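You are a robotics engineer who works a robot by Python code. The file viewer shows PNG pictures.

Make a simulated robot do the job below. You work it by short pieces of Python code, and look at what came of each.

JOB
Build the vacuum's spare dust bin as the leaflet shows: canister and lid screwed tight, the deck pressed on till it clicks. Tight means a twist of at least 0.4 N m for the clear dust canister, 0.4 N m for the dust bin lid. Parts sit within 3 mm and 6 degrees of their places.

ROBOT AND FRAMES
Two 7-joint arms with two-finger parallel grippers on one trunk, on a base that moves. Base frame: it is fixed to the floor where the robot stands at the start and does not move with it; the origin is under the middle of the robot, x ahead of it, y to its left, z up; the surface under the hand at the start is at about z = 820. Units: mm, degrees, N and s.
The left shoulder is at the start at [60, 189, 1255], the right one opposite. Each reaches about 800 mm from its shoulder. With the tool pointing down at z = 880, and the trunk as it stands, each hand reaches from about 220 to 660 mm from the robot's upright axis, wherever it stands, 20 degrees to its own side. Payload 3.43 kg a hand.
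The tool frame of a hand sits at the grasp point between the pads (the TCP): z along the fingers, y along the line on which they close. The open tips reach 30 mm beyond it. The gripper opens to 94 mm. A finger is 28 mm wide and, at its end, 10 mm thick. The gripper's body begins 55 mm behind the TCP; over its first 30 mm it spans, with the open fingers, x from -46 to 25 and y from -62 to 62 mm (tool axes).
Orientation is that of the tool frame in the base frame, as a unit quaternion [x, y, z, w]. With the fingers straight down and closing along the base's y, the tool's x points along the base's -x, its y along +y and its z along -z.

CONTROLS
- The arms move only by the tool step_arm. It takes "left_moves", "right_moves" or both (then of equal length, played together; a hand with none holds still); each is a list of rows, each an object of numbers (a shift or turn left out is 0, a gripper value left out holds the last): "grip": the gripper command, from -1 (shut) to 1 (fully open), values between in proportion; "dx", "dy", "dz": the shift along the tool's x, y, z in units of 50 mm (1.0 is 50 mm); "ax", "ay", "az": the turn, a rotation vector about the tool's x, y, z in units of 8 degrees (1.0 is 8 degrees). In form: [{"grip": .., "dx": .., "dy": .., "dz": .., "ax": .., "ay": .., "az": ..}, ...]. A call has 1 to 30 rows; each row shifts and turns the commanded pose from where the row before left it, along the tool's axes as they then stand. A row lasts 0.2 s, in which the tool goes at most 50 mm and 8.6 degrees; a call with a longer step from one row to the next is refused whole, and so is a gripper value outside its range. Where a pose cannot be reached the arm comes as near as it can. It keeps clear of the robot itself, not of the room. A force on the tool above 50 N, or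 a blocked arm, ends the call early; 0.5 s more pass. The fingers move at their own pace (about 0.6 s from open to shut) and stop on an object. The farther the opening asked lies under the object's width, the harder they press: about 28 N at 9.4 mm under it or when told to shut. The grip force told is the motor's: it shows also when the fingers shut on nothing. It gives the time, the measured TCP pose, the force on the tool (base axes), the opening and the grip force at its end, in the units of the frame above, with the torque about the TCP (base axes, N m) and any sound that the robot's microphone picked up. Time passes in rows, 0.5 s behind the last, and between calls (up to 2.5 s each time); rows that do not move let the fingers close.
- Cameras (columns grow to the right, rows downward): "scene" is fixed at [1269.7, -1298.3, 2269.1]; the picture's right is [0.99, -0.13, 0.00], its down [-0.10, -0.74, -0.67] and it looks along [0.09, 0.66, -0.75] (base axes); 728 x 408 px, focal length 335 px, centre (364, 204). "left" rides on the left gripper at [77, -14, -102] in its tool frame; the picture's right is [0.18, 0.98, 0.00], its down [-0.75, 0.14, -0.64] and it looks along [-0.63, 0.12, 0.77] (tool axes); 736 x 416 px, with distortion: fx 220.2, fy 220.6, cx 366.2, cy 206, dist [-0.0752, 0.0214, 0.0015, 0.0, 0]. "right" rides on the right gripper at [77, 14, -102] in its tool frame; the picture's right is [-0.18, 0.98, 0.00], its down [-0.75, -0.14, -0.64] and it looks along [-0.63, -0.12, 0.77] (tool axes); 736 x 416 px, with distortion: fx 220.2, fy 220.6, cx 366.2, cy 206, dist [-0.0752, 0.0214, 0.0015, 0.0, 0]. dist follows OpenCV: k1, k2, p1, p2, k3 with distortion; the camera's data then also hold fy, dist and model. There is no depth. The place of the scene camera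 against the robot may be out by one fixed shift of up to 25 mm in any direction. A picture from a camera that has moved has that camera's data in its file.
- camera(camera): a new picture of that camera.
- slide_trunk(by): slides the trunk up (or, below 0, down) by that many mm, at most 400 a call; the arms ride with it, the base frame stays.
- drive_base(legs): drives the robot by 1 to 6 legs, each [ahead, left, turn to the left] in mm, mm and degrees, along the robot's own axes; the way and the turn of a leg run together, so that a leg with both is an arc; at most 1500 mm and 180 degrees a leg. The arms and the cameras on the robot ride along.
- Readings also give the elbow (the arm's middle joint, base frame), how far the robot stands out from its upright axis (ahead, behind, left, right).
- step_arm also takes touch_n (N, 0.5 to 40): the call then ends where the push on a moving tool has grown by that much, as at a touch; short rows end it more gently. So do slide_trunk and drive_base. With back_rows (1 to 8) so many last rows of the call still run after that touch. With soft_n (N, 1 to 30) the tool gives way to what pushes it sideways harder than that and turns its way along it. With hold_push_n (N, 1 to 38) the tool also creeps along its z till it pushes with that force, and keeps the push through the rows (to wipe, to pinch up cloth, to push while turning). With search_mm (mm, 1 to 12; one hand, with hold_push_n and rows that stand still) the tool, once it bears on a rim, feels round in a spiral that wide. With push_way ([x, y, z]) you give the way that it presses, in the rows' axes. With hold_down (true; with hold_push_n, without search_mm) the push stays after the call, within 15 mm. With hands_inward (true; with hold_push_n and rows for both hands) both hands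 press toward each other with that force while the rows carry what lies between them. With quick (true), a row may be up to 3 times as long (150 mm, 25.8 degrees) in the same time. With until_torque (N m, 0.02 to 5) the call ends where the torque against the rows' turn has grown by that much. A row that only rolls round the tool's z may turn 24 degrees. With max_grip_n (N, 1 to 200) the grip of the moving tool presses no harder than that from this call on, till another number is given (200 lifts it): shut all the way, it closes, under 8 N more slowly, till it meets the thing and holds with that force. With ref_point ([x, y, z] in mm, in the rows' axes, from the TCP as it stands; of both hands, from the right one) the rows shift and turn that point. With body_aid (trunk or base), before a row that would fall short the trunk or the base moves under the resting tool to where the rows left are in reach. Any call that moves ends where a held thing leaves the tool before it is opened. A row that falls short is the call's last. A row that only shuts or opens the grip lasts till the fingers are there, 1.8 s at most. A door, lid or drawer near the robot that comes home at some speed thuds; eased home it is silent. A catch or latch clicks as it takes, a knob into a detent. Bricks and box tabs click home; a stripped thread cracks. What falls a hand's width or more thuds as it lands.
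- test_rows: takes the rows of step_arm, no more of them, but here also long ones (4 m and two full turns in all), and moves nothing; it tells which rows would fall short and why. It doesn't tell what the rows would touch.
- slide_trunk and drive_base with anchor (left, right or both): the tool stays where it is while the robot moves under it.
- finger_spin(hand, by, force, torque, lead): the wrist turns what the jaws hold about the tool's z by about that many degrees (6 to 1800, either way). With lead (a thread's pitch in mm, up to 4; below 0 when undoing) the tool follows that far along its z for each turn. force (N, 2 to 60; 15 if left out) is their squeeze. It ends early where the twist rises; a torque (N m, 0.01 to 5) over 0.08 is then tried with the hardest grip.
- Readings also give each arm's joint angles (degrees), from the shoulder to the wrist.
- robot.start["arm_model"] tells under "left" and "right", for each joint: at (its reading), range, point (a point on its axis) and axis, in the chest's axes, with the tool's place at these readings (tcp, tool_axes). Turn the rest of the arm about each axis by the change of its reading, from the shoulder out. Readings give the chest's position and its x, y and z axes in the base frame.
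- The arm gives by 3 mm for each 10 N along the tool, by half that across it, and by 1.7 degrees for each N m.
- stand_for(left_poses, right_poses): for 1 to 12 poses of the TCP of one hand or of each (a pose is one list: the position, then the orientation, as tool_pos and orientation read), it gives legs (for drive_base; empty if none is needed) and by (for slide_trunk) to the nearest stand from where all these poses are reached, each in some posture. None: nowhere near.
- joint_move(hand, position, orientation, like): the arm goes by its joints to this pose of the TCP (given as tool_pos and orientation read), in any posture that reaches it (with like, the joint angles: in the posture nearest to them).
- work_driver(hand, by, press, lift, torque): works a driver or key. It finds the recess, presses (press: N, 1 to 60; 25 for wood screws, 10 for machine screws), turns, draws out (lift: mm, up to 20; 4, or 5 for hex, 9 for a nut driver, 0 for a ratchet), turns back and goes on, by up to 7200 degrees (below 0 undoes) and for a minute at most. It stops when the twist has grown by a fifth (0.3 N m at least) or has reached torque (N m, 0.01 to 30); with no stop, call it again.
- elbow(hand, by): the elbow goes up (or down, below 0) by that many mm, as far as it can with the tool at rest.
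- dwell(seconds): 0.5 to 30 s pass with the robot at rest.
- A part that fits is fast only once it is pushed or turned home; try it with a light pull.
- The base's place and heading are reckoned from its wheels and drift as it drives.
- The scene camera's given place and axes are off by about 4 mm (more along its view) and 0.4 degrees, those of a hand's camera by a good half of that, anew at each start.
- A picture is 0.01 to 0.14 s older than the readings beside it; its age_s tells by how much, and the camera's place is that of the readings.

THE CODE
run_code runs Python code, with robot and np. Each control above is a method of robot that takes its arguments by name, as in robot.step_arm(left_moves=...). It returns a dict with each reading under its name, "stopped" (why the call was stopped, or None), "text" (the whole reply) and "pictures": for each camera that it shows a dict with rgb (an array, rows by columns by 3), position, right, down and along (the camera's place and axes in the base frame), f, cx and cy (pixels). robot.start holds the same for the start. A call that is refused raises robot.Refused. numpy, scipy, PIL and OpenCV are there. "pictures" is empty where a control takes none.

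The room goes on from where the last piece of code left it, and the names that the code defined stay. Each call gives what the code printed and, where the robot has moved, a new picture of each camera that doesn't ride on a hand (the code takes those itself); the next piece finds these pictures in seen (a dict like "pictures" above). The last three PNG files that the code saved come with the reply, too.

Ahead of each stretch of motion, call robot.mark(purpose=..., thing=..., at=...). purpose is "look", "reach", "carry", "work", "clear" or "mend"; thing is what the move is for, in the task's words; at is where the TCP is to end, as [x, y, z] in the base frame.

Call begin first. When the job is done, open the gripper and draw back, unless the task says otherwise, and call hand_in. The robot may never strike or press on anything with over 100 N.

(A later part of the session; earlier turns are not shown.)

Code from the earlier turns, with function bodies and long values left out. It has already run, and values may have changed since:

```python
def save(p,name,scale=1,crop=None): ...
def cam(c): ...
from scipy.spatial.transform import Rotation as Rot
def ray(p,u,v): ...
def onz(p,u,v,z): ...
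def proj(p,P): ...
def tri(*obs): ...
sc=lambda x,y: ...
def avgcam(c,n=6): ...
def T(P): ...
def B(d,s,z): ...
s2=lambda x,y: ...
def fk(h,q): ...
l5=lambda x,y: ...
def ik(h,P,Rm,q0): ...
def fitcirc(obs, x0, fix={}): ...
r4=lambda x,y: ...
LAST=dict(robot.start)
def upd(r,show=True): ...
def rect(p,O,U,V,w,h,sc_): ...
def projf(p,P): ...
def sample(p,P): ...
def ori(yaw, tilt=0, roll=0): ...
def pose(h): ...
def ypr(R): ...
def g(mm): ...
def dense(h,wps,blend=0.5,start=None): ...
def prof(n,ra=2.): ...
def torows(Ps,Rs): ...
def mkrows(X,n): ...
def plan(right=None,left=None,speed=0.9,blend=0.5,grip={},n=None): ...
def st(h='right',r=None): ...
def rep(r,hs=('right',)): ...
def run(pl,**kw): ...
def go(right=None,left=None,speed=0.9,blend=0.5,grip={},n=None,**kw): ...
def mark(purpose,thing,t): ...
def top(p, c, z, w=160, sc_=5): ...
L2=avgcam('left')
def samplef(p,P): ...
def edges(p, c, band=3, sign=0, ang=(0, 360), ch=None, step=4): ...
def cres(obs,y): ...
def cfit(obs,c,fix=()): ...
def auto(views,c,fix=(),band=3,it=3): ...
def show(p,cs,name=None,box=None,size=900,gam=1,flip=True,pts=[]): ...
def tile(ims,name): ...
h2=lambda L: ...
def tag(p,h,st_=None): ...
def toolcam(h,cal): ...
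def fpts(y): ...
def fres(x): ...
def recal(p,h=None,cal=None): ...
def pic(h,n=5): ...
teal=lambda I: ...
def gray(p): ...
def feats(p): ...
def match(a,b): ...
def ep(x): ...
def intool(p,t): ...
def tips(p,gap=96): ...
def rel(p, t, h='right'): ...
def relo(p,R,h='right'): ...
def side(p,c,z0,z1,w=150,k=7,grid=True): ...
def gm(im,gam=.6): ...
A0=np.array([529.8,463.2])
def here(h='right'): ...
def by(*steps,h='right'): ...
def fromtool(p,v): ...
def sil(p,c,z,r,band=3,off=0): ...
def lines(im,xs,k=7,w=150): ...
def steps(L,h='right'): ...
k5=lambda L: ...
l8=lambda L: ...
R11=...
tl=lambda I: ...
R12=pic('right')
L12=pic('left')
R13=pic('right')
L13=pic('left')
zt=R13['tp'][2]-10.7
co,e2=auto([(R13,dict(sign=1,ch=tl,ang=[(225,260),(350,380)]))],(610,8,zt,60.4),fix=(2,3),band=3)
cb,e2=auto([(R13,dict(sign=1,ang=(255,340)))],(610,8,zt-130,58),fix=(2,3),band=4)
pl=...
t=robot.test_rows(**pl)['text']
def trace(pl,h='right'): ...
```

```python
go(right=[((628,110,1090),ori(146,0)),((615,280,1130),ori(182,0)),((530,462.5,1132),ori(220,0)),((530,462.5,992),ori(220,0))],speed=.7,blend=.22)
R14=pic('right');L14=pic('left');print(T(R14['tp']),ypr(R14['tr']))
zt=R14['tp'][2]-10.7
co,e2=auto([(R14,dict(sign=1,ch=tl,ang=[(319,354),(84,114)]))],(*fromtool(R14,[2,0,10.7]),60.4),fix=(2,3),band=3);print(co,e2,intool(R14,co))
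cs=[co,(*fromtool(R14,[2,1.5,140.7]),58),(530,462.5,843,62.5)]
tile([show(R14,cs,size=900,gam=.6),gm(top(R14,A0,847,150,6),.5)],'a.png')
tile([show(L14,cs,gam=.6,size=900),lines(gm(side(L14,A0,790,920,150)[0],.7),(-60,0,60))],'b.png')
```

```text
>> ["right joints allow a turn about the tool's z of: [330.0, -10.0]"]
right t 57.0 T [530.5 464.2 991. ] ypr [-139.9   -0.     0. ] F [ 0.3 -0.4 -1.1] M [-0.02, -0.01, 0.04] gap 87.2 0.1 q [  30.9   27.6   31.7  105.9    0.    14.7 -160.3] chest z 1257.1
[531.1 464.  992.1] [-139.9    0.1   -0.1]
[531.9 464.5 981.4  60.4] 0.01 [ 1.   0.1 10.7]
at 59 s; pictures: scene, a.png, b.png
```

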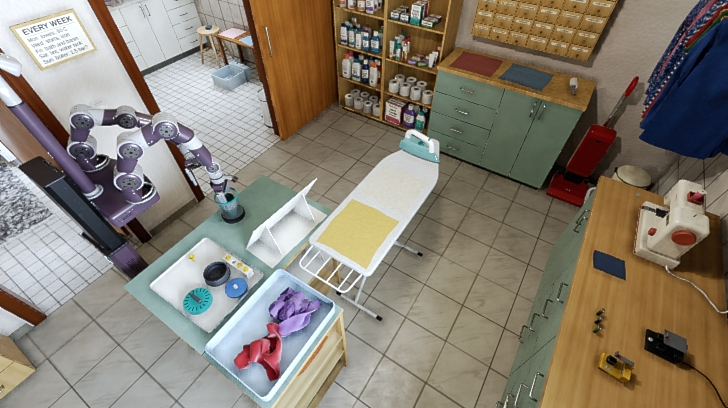

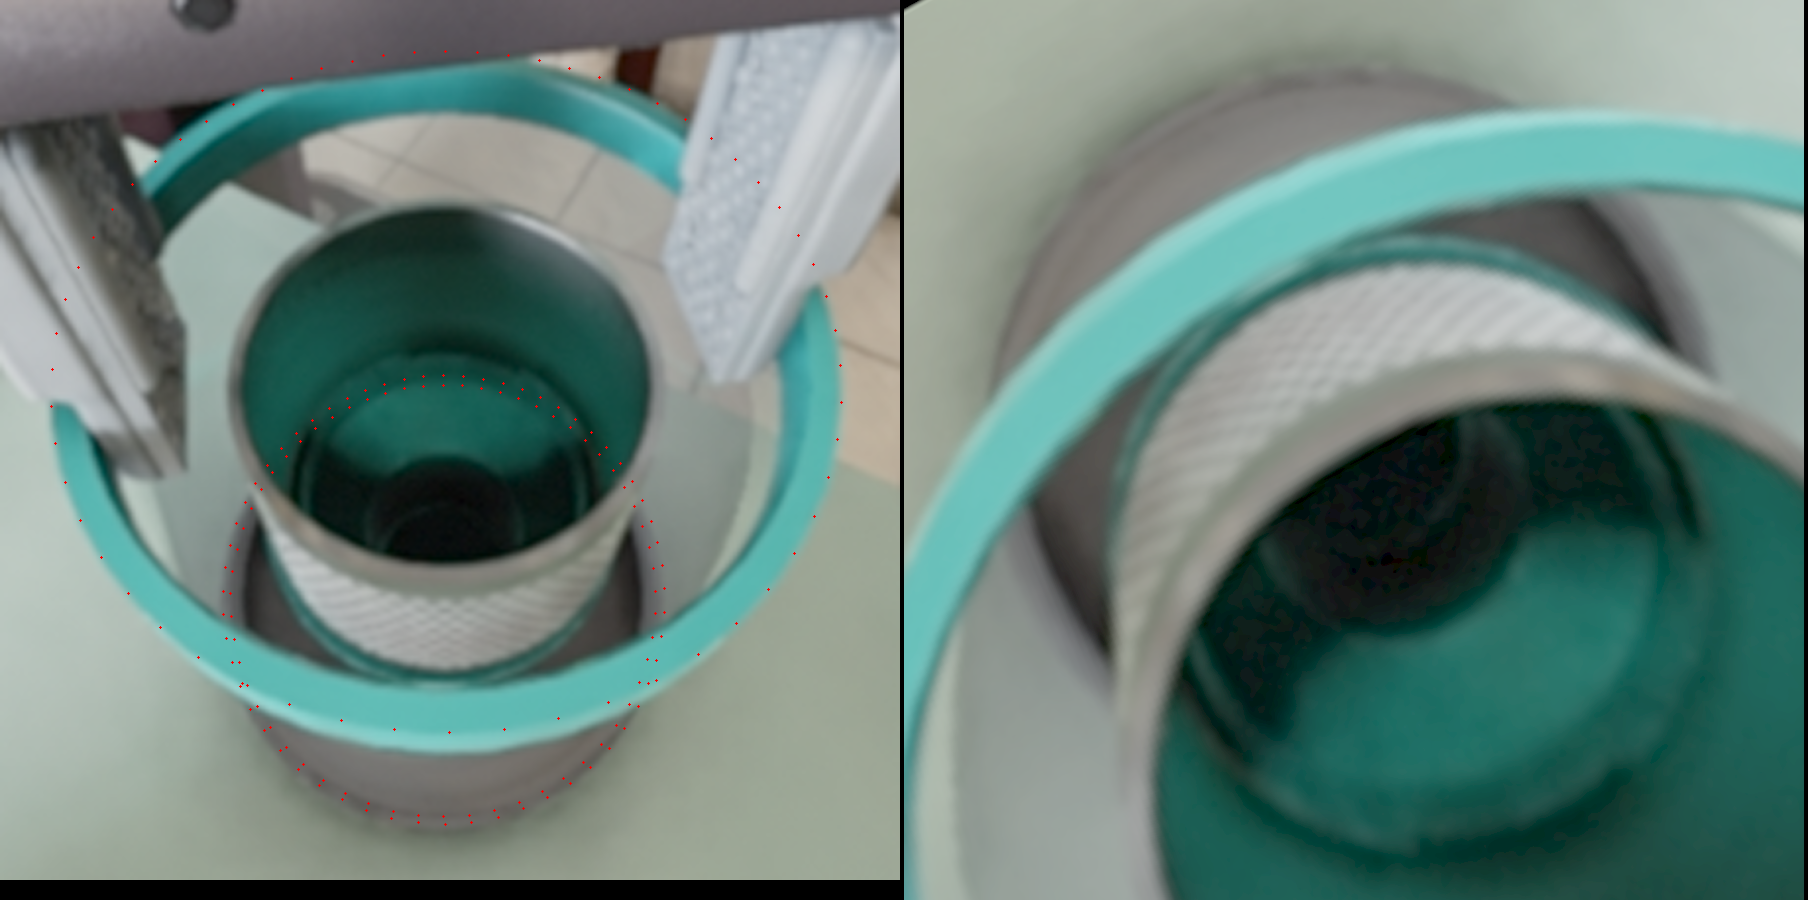

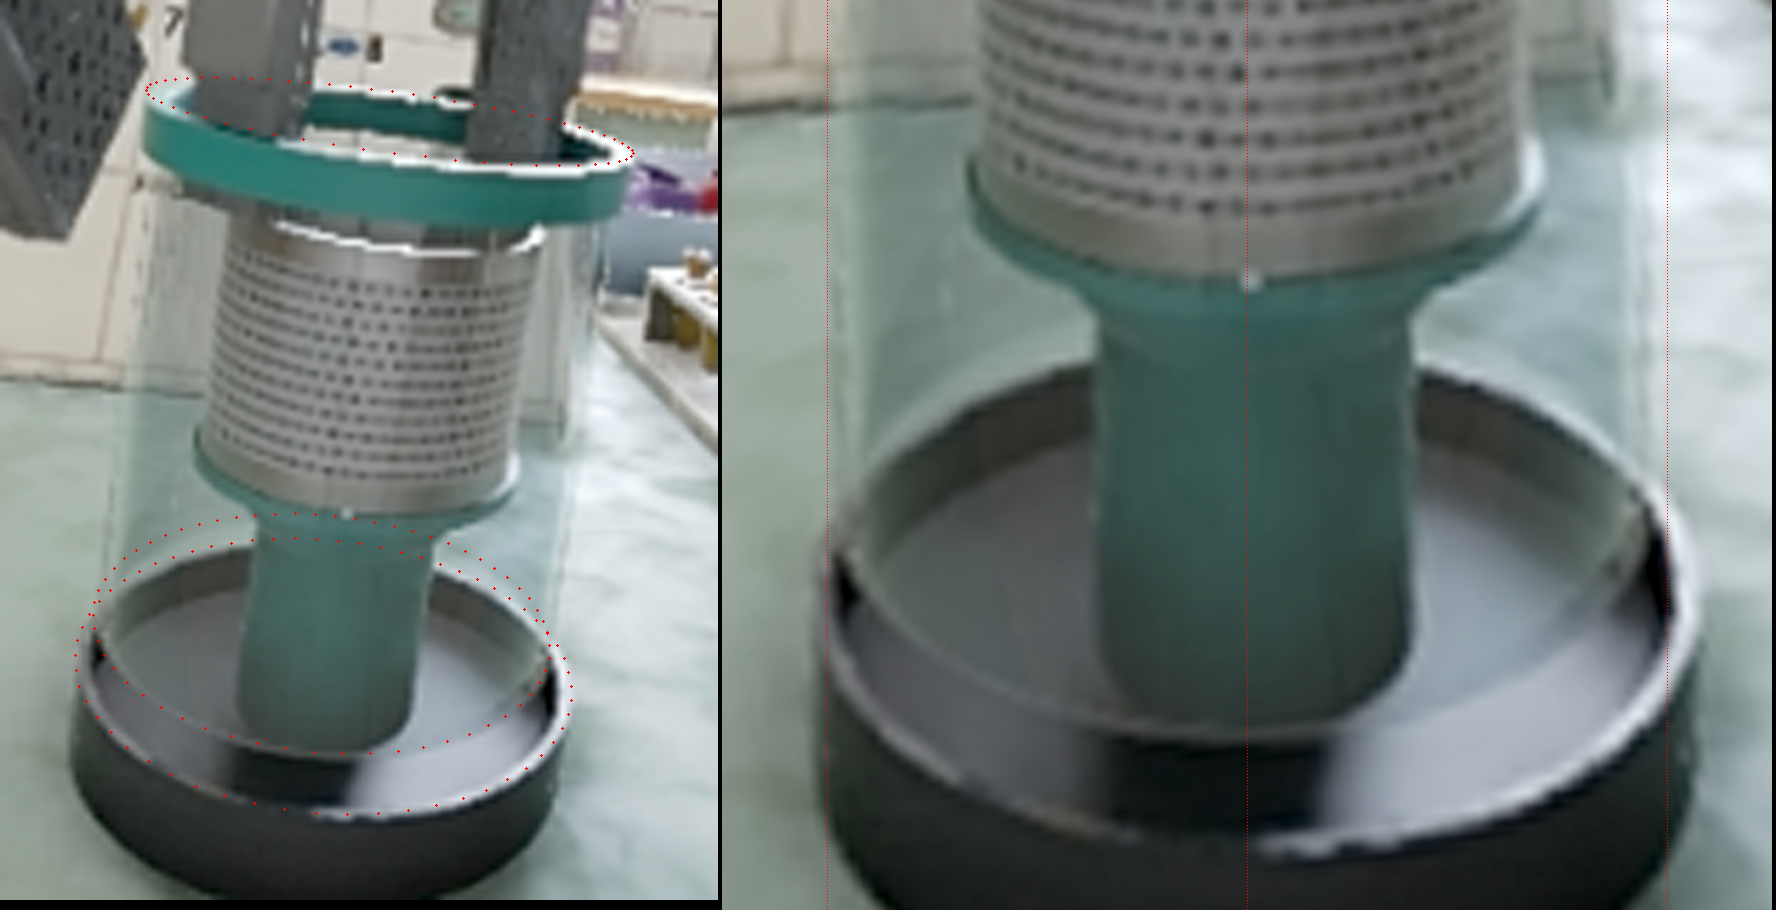

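```python
print('mesh top',auto([(R14,dict(sign=1))],(530,462.5,957,36.8),fix=(3,)))
print('base inner',auto([(R14,dict(sign=1,ang=[(105,140),(285,315)]))],(530,462.5,843,59.4),fix=(2,3)))
print('base outer',auto([(R14,dict(sign=1,ang=[(0,60)]))],(530,462.5,843,62.5),fix=(2,3)))
print('flange',auto([(R14,dict(sign=1,ch=tl,ang=[(-50,10),(55,110)]))],(530,462.5,896,41.1),fix=(2,3)))
print('pred can bottom',fromtool(R14,[2,1.5,140.7]))
for z in (860,870,880,900,920,940): print(sil(L14,A0,z,58.8,band=3))
print(sil(L14,A0,860,22.5),sil(L14,A0,975,61.5),side(L14,A0,790,800)[1])
for z in (851.4,):print('can bot L',auto([(L14,dict(sign=-1,ang=(160,200)))],(531,464,z,58),fix=(1,2,3),band=4))
print('rim L',auto([(L14,dict(sign=-1,ang=(150,210)))],(530,462.3,843,62.5),fix=(1,2,3),band=4))
```

```text
mesh top (array([529.3, 462.8, 957.4,  36.8]), 0.12)
base inner (array([531.5, 459.8, 843. ,  59.4]), 0.22)
base outer (array([530.7, 464.6, 843. ,  62.5]), 0.72)
flange (array([529.8, 464. , 896. ,  41.1]), 0.45)
pred can bottom [533.2 464.1 851.4]
[860.   -0.8  58.4]
[870.    0.2  57.5]
[880.   -1.   58.8]
[900.    0.9  57.2]
[920.    0.1  57.2]
[940.    0.6  57.1]
[860.    1.1  22.9] [975.    0.5  63.5] [-0.1 -1.   0. ]
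can bot L (array([531.2, 464. , 851.4,  58. ]), 0.06)
rim L (array([528.7, 462.3, 843. ,  62.5]), 0.08)
at 59 s; pictures: none, as the robot has not moved
```

```python
run({'right_moves':steps([(-2,-1.5,-1.5)]+[(-2.3,-1.7,-z) for z in (4,7.5,11,14.5,18,21,24,27,30)])},touch_n=5)
R15=pic('right');L15=pic('left');print(T(R15['tp']),ypr(R15['tr']))
cs=[(*fromtool(R15,[1,0,10.7]),60.4),(*fromtool(R15,[2,1.5,140.7]),58),(530,462.5,843,62.5)]
tile([show(L15,cs,gam=.6,size=900),show(R15,cs,size=900,gam=.6)],'b.png')
```

```text
STOPPED stopped in row 8 (right hand): the force on the tool changed by as much as was asked; the commanded pose now lies on the row's line, as far along as the tool got
  >> ["right joints allow a turn about the tool's z of: [330.0, -10.0]", "stopped in row 8 (right hand): the force on the tool changed by as much as was asked; the commanded pose now lies on the row's line, as far along as the tool got"]
right t 63.5 T [527.9 461.9 974.1] ypr [-139.9   -0.1   -0.3] F [-0.2  0.7  1.8] M [0.18, 0.28, -0.03] gap 87.1 0.0 q [  30.9   29.8   32.9  104.9    1.1   12.1 -161.3] chest z 1257.1
[529.3 463.1 975.7] [-140.1   -0.1   -0.4]
at 66 s; pictures: scene, b.png
```

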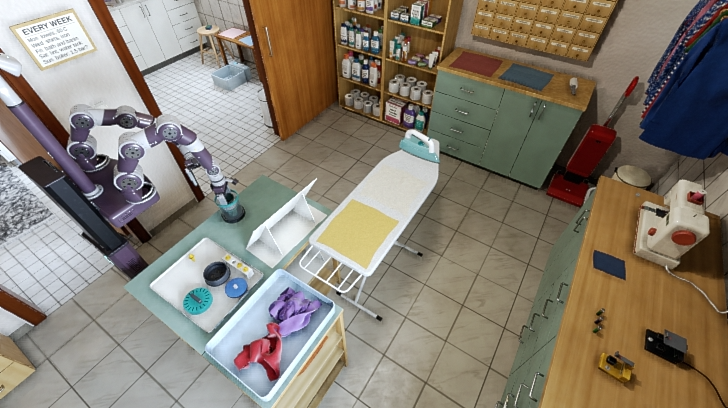

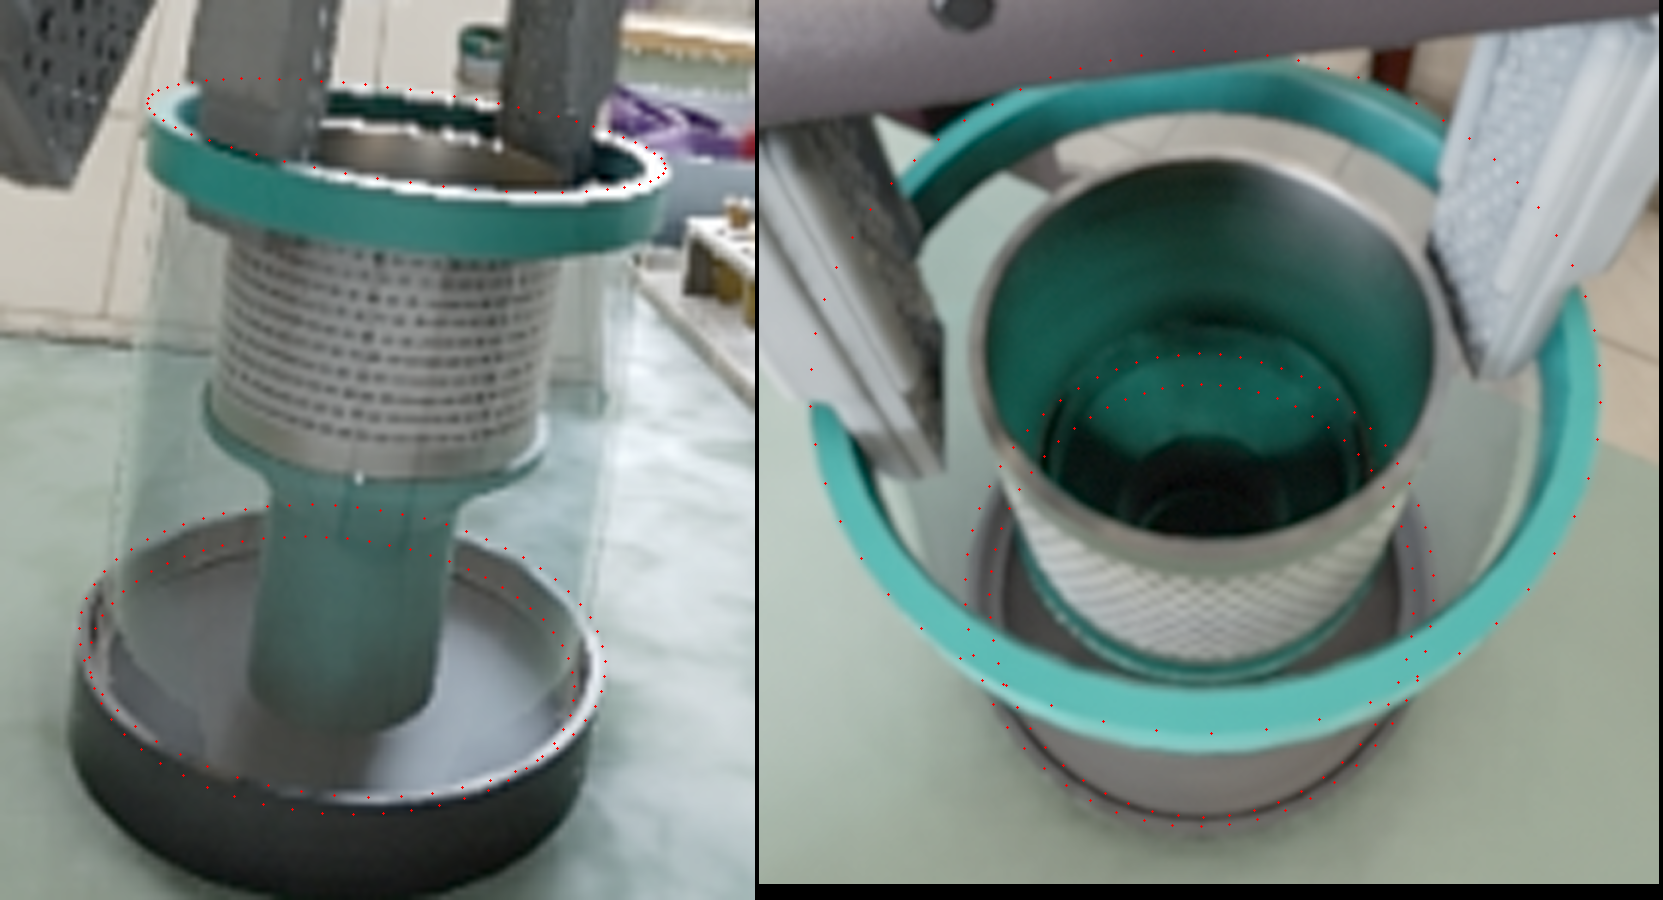

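```python
mark('work','clear dust canister',(529,462.5,970))
run({'right_moves':[{'grip':1,'az':1}]+[{'az':2}]*5},hold_push_n=6,until_torque=0.5)
R16=pic('right');L16=pic('left');print(T(R16['tp']),ypr(R16['tr']))
cs=[(*fromtool(R16,[1,0,10.7]),60.4),(530,462.5,843,62.5)]
tile([show(L16,cs,gam=.6,size=900),show(R16,cs,size=900,gam=.6)],'b.png')
```

```text
>> ["right joints allow a turn about the tool's z of: [240.0, -100.0]"]
right t 67.8 T [528.2 462.5 974.1] ypr [131.8  -0.1  -0.4] F [-1.4 -0.1  3.5] M [0.17, -0.34, 0.01] gap 87.1 0.2 q [ 30.7  29.2  34.2 104.1  -0.9  12.  -70.9] chest z 1257.1
[528.5 461.9 974.6] [132.   -0.   -0.4]
at 70 s; pictures: scene, b.png
```

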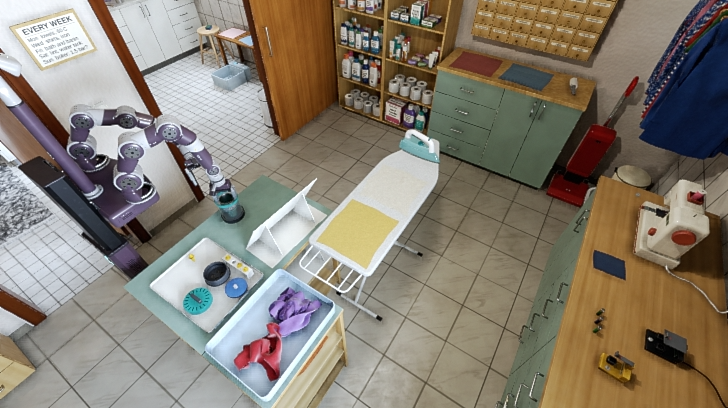

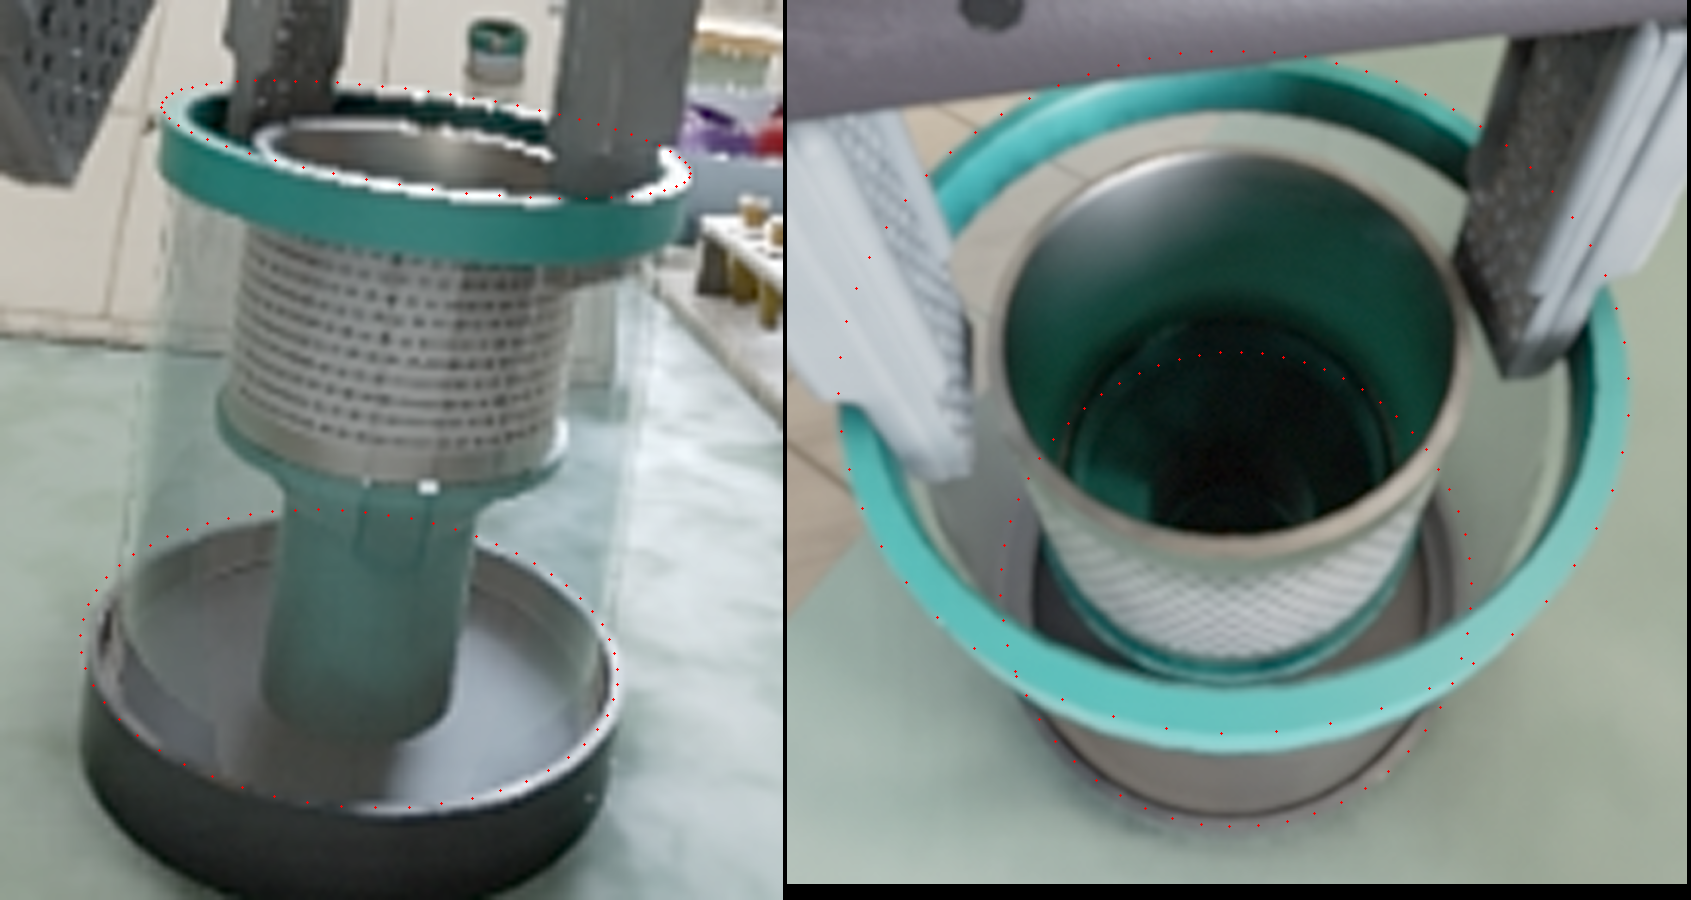

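```python
run({'right_moves':[{'grip':1,'az':1}]+[{'az':2}]*14},hold_push_n=14,until_torque=0.55)
R17=pic('right');L17=pic('left');print(T(R17['tp']),ypr(R17['tr']))
cs=[(*fromtool(R17,[1,0,10.7]),60.4),(530,462.5,843,62.5)]
tile([show(L17,cs,gam=.6,size=900),show(R17,cs,size=900,gam=.6)],'b.png')
tile([show(p,[],pts=[(530,462,820)],box=(350,35,455,115),gam=.45,size=600) for p in (L15,L16,L17)],'a.png')
```

```text
>> ["right joints allow a turn about the tool's z of: [10.0, -330.0]"]
right t 75.8 T [527.3 460.7 970.7] ypr [-99.9   0.6  -0.1] F [ 1.9 -3.3 11.6] M [-0.18, 0.27, 0.0] gap 87.1 0.0 q [ 30.8  28.9  36.5 101.6  -0.1  13.8 159.9] chest z 1257.7
[528.9 461.4 970.9] [-99.8   0.8  -0.3]
at 78 s; pictures: scene, b.png, a.png
```

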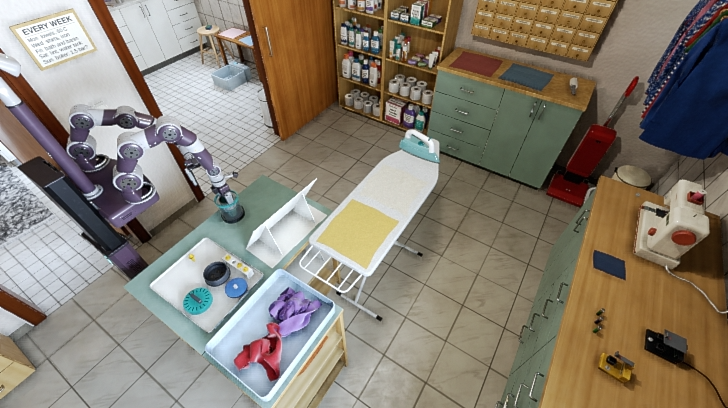

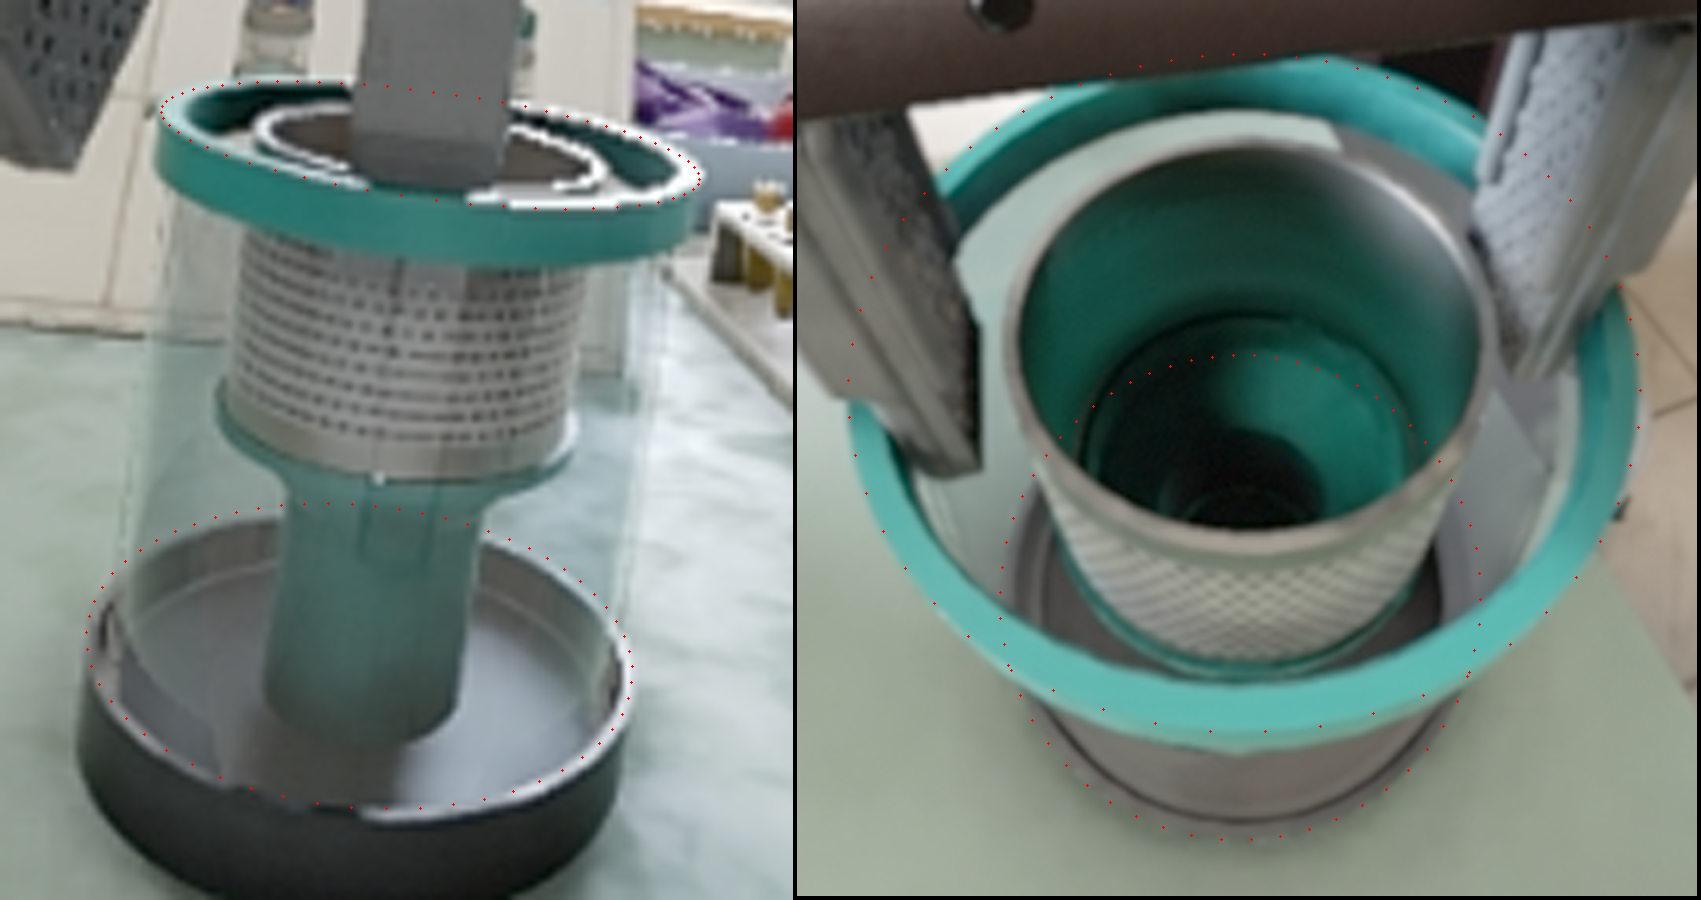

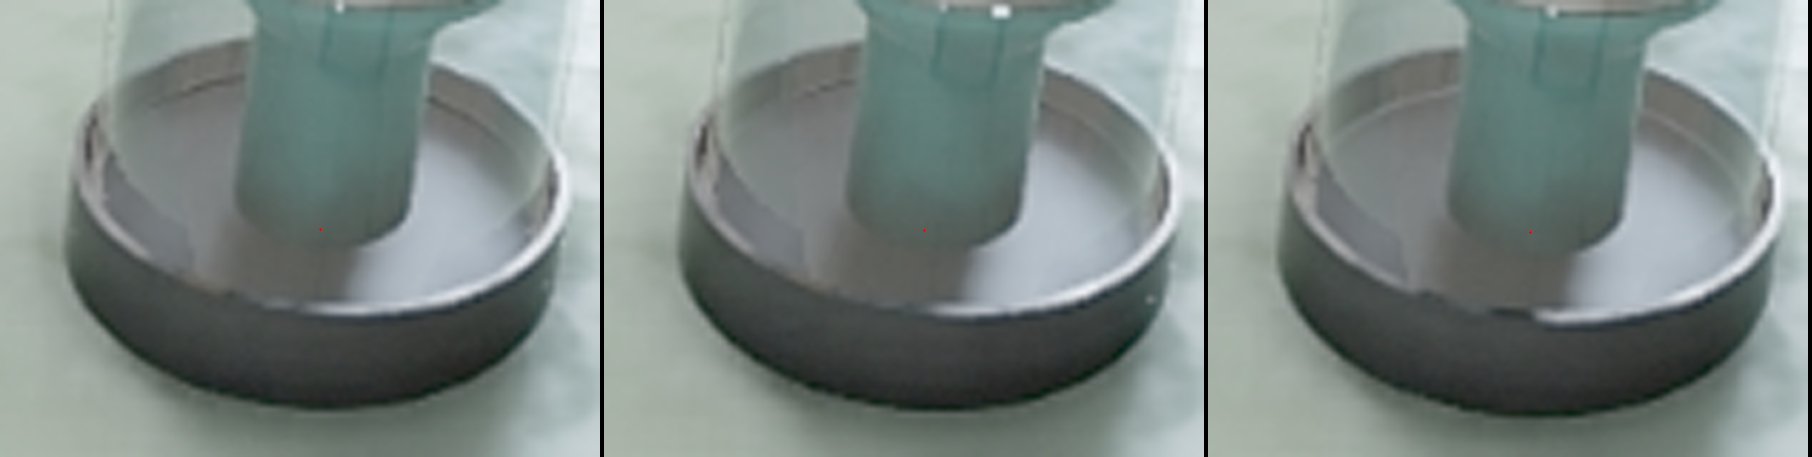

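```python
run({'right_moves':[{'dz':-0.1},{'grip':g(83)}]+[{'az':-1.5}]+[{'az':-3}]*6+[{'az':-1.5},{'grip':1}]})
R18=pic('right');L18=pic('left');print(T(R18['tp']),ypr(R18['tr']))
cs=[(*fromtool(R18,[1,0,10.7]),60.4),(530,462.5,843,62.5)]
tile([show(L18,cs,gam=.6,size=900),show(R18,cs,size=900,gam=.6)],'b.png')
```

```text
>> ["right joints allow a turn about the tool's z of: [180.0, -160.0]"]
right t 87.5 T [528.6 460.2 970.9] ypr [67.9  0.1 -0.2] F [-0.1  0.2  0. ] M [-0.02, -0.13, -0.04] gap 87.1 0.1 q [ 30.7  29.   35.6 103.   -1.4  12.1  -6.6] chest z 1257.9
[529.7 461.5 971.7] [68.   0.2 -0.3]
at 90 s; pictures: scene, b.png
```

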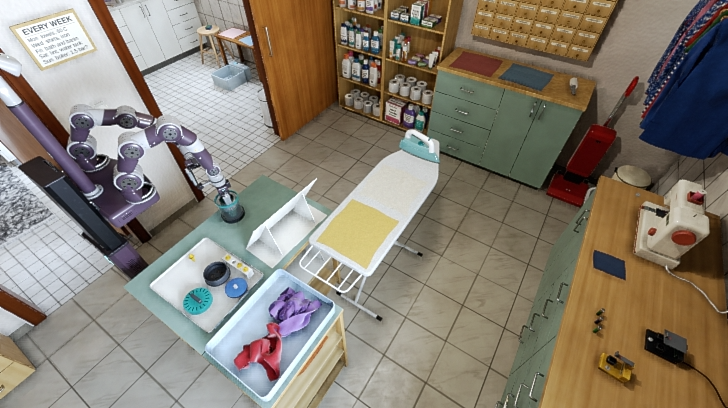

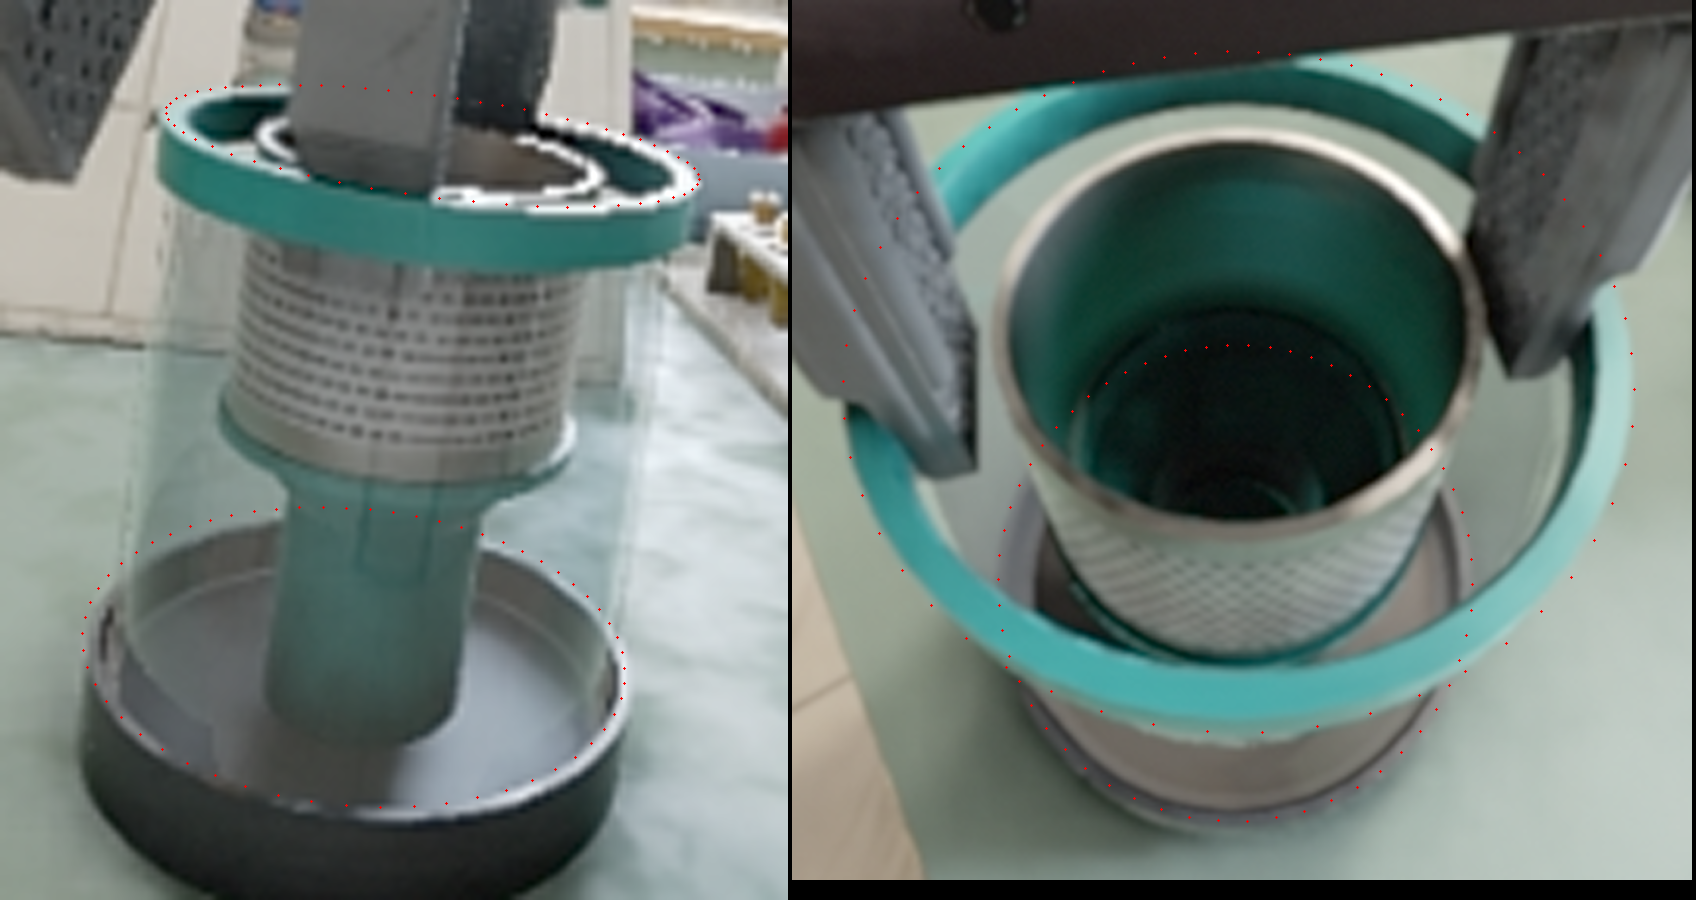

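```python
run({'right_moves':[{'grip':1,'az':.5}]+[{'az':1.1}]*19},hold_push_n=15,until_torque=0.25)
R19=pic('right');L19=pic('left');print(T(R19['tp']),ypr(R19['tr']))
cs=[(*fromtool(R19,[1,0,10.7]),60.4),(530,462.5,843,62.5)]
tile([show(L19,cs,gam=.6,size=900),show(R19,cs,size=900,gam=.6)],'b.png')
```

```text
STOPPED stopped in row 6 (right hand): the torque grew by the amount asked; the commanded pose is now the measured one
  >> ["right joints allow a turn about the tool's z of: [140.0, -200.0]", 'stopped in row 6 (right hand): the torque grew by the amount asked; the commanded pose is now the measured one']
right t 93.6 T [529.8 463.6 970.1] ypr [32.4  0.3 -0.4] F [2.  0.6 0.5] M [0.08, -0.03, -0.02] gap 87.1 0.2 q [ 30.6  29.   36.  102.1  -2.8  12.8  30.4] chest z 1257.7
[530.2 463.7 971.8] [32.4  0.3 -0.5]
at 96 s; pictures: scene, b.png
```

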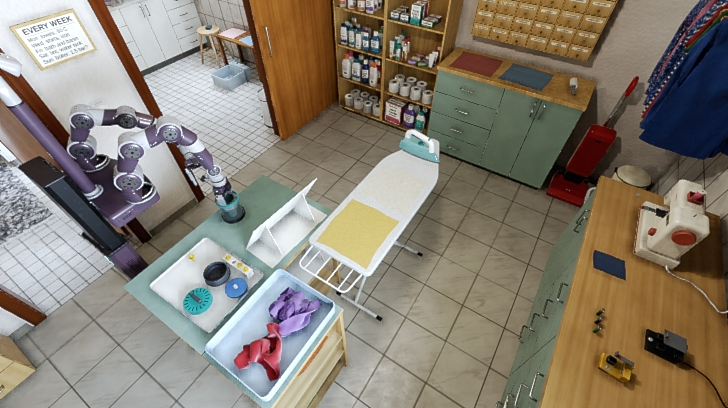

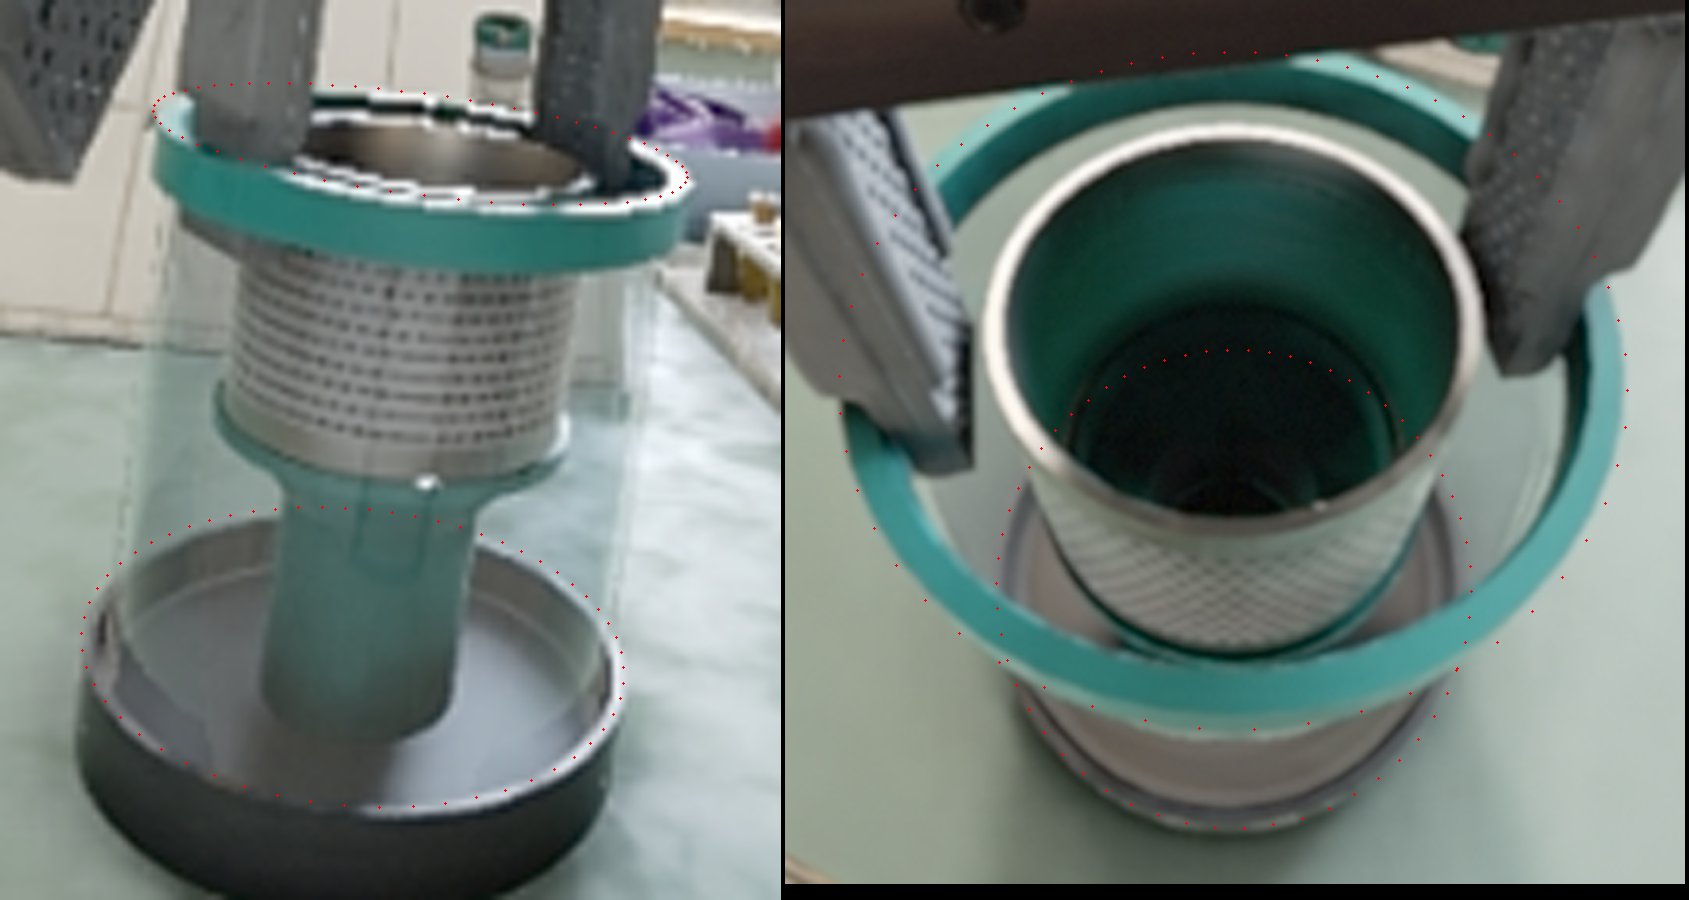

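```python
run({'right_moves':[{'grip':1,'az':.02}]+[{'az':.02}]*3+[{'az':.25}]*12},hold_push_n=20,until_torque=0.6)
R20=pic('right');L20=pic('left');print(T(R20['tp']),ypr(R20['tr']))
cs=[(*fromtool(R20,[1,0,10.7]),60.4),(530,462.5,843,62.5)]
tile([show(L20,cs,gam=.6,size=900),show(R20,cs,size=900,gam=.6)],'b.png')
tile([gm(side(p,A0,800,980,140,5)[0]) for p in (L19,L20)],'a.png')
```

```text
>> ["right joints allow a turn about the tool's z of: [110.0, -230.0]"]
right t 102.8 T [530.5 463.6 970.5] ypr [ 8.7  0.3 -0.5] F [ 0.5 -0.1 20.2] M [-0.16, 0.09, 0.47] gap 87.1 0.1 q [ 30.6  29.2  36.5 100.8  -2.4  13.7  53.9] chest z 1258.4
[529.8 465.  970.7] [ 8.3  0.4 -0.5]
at 105 s; pictures: scene, b.png, a.png
```

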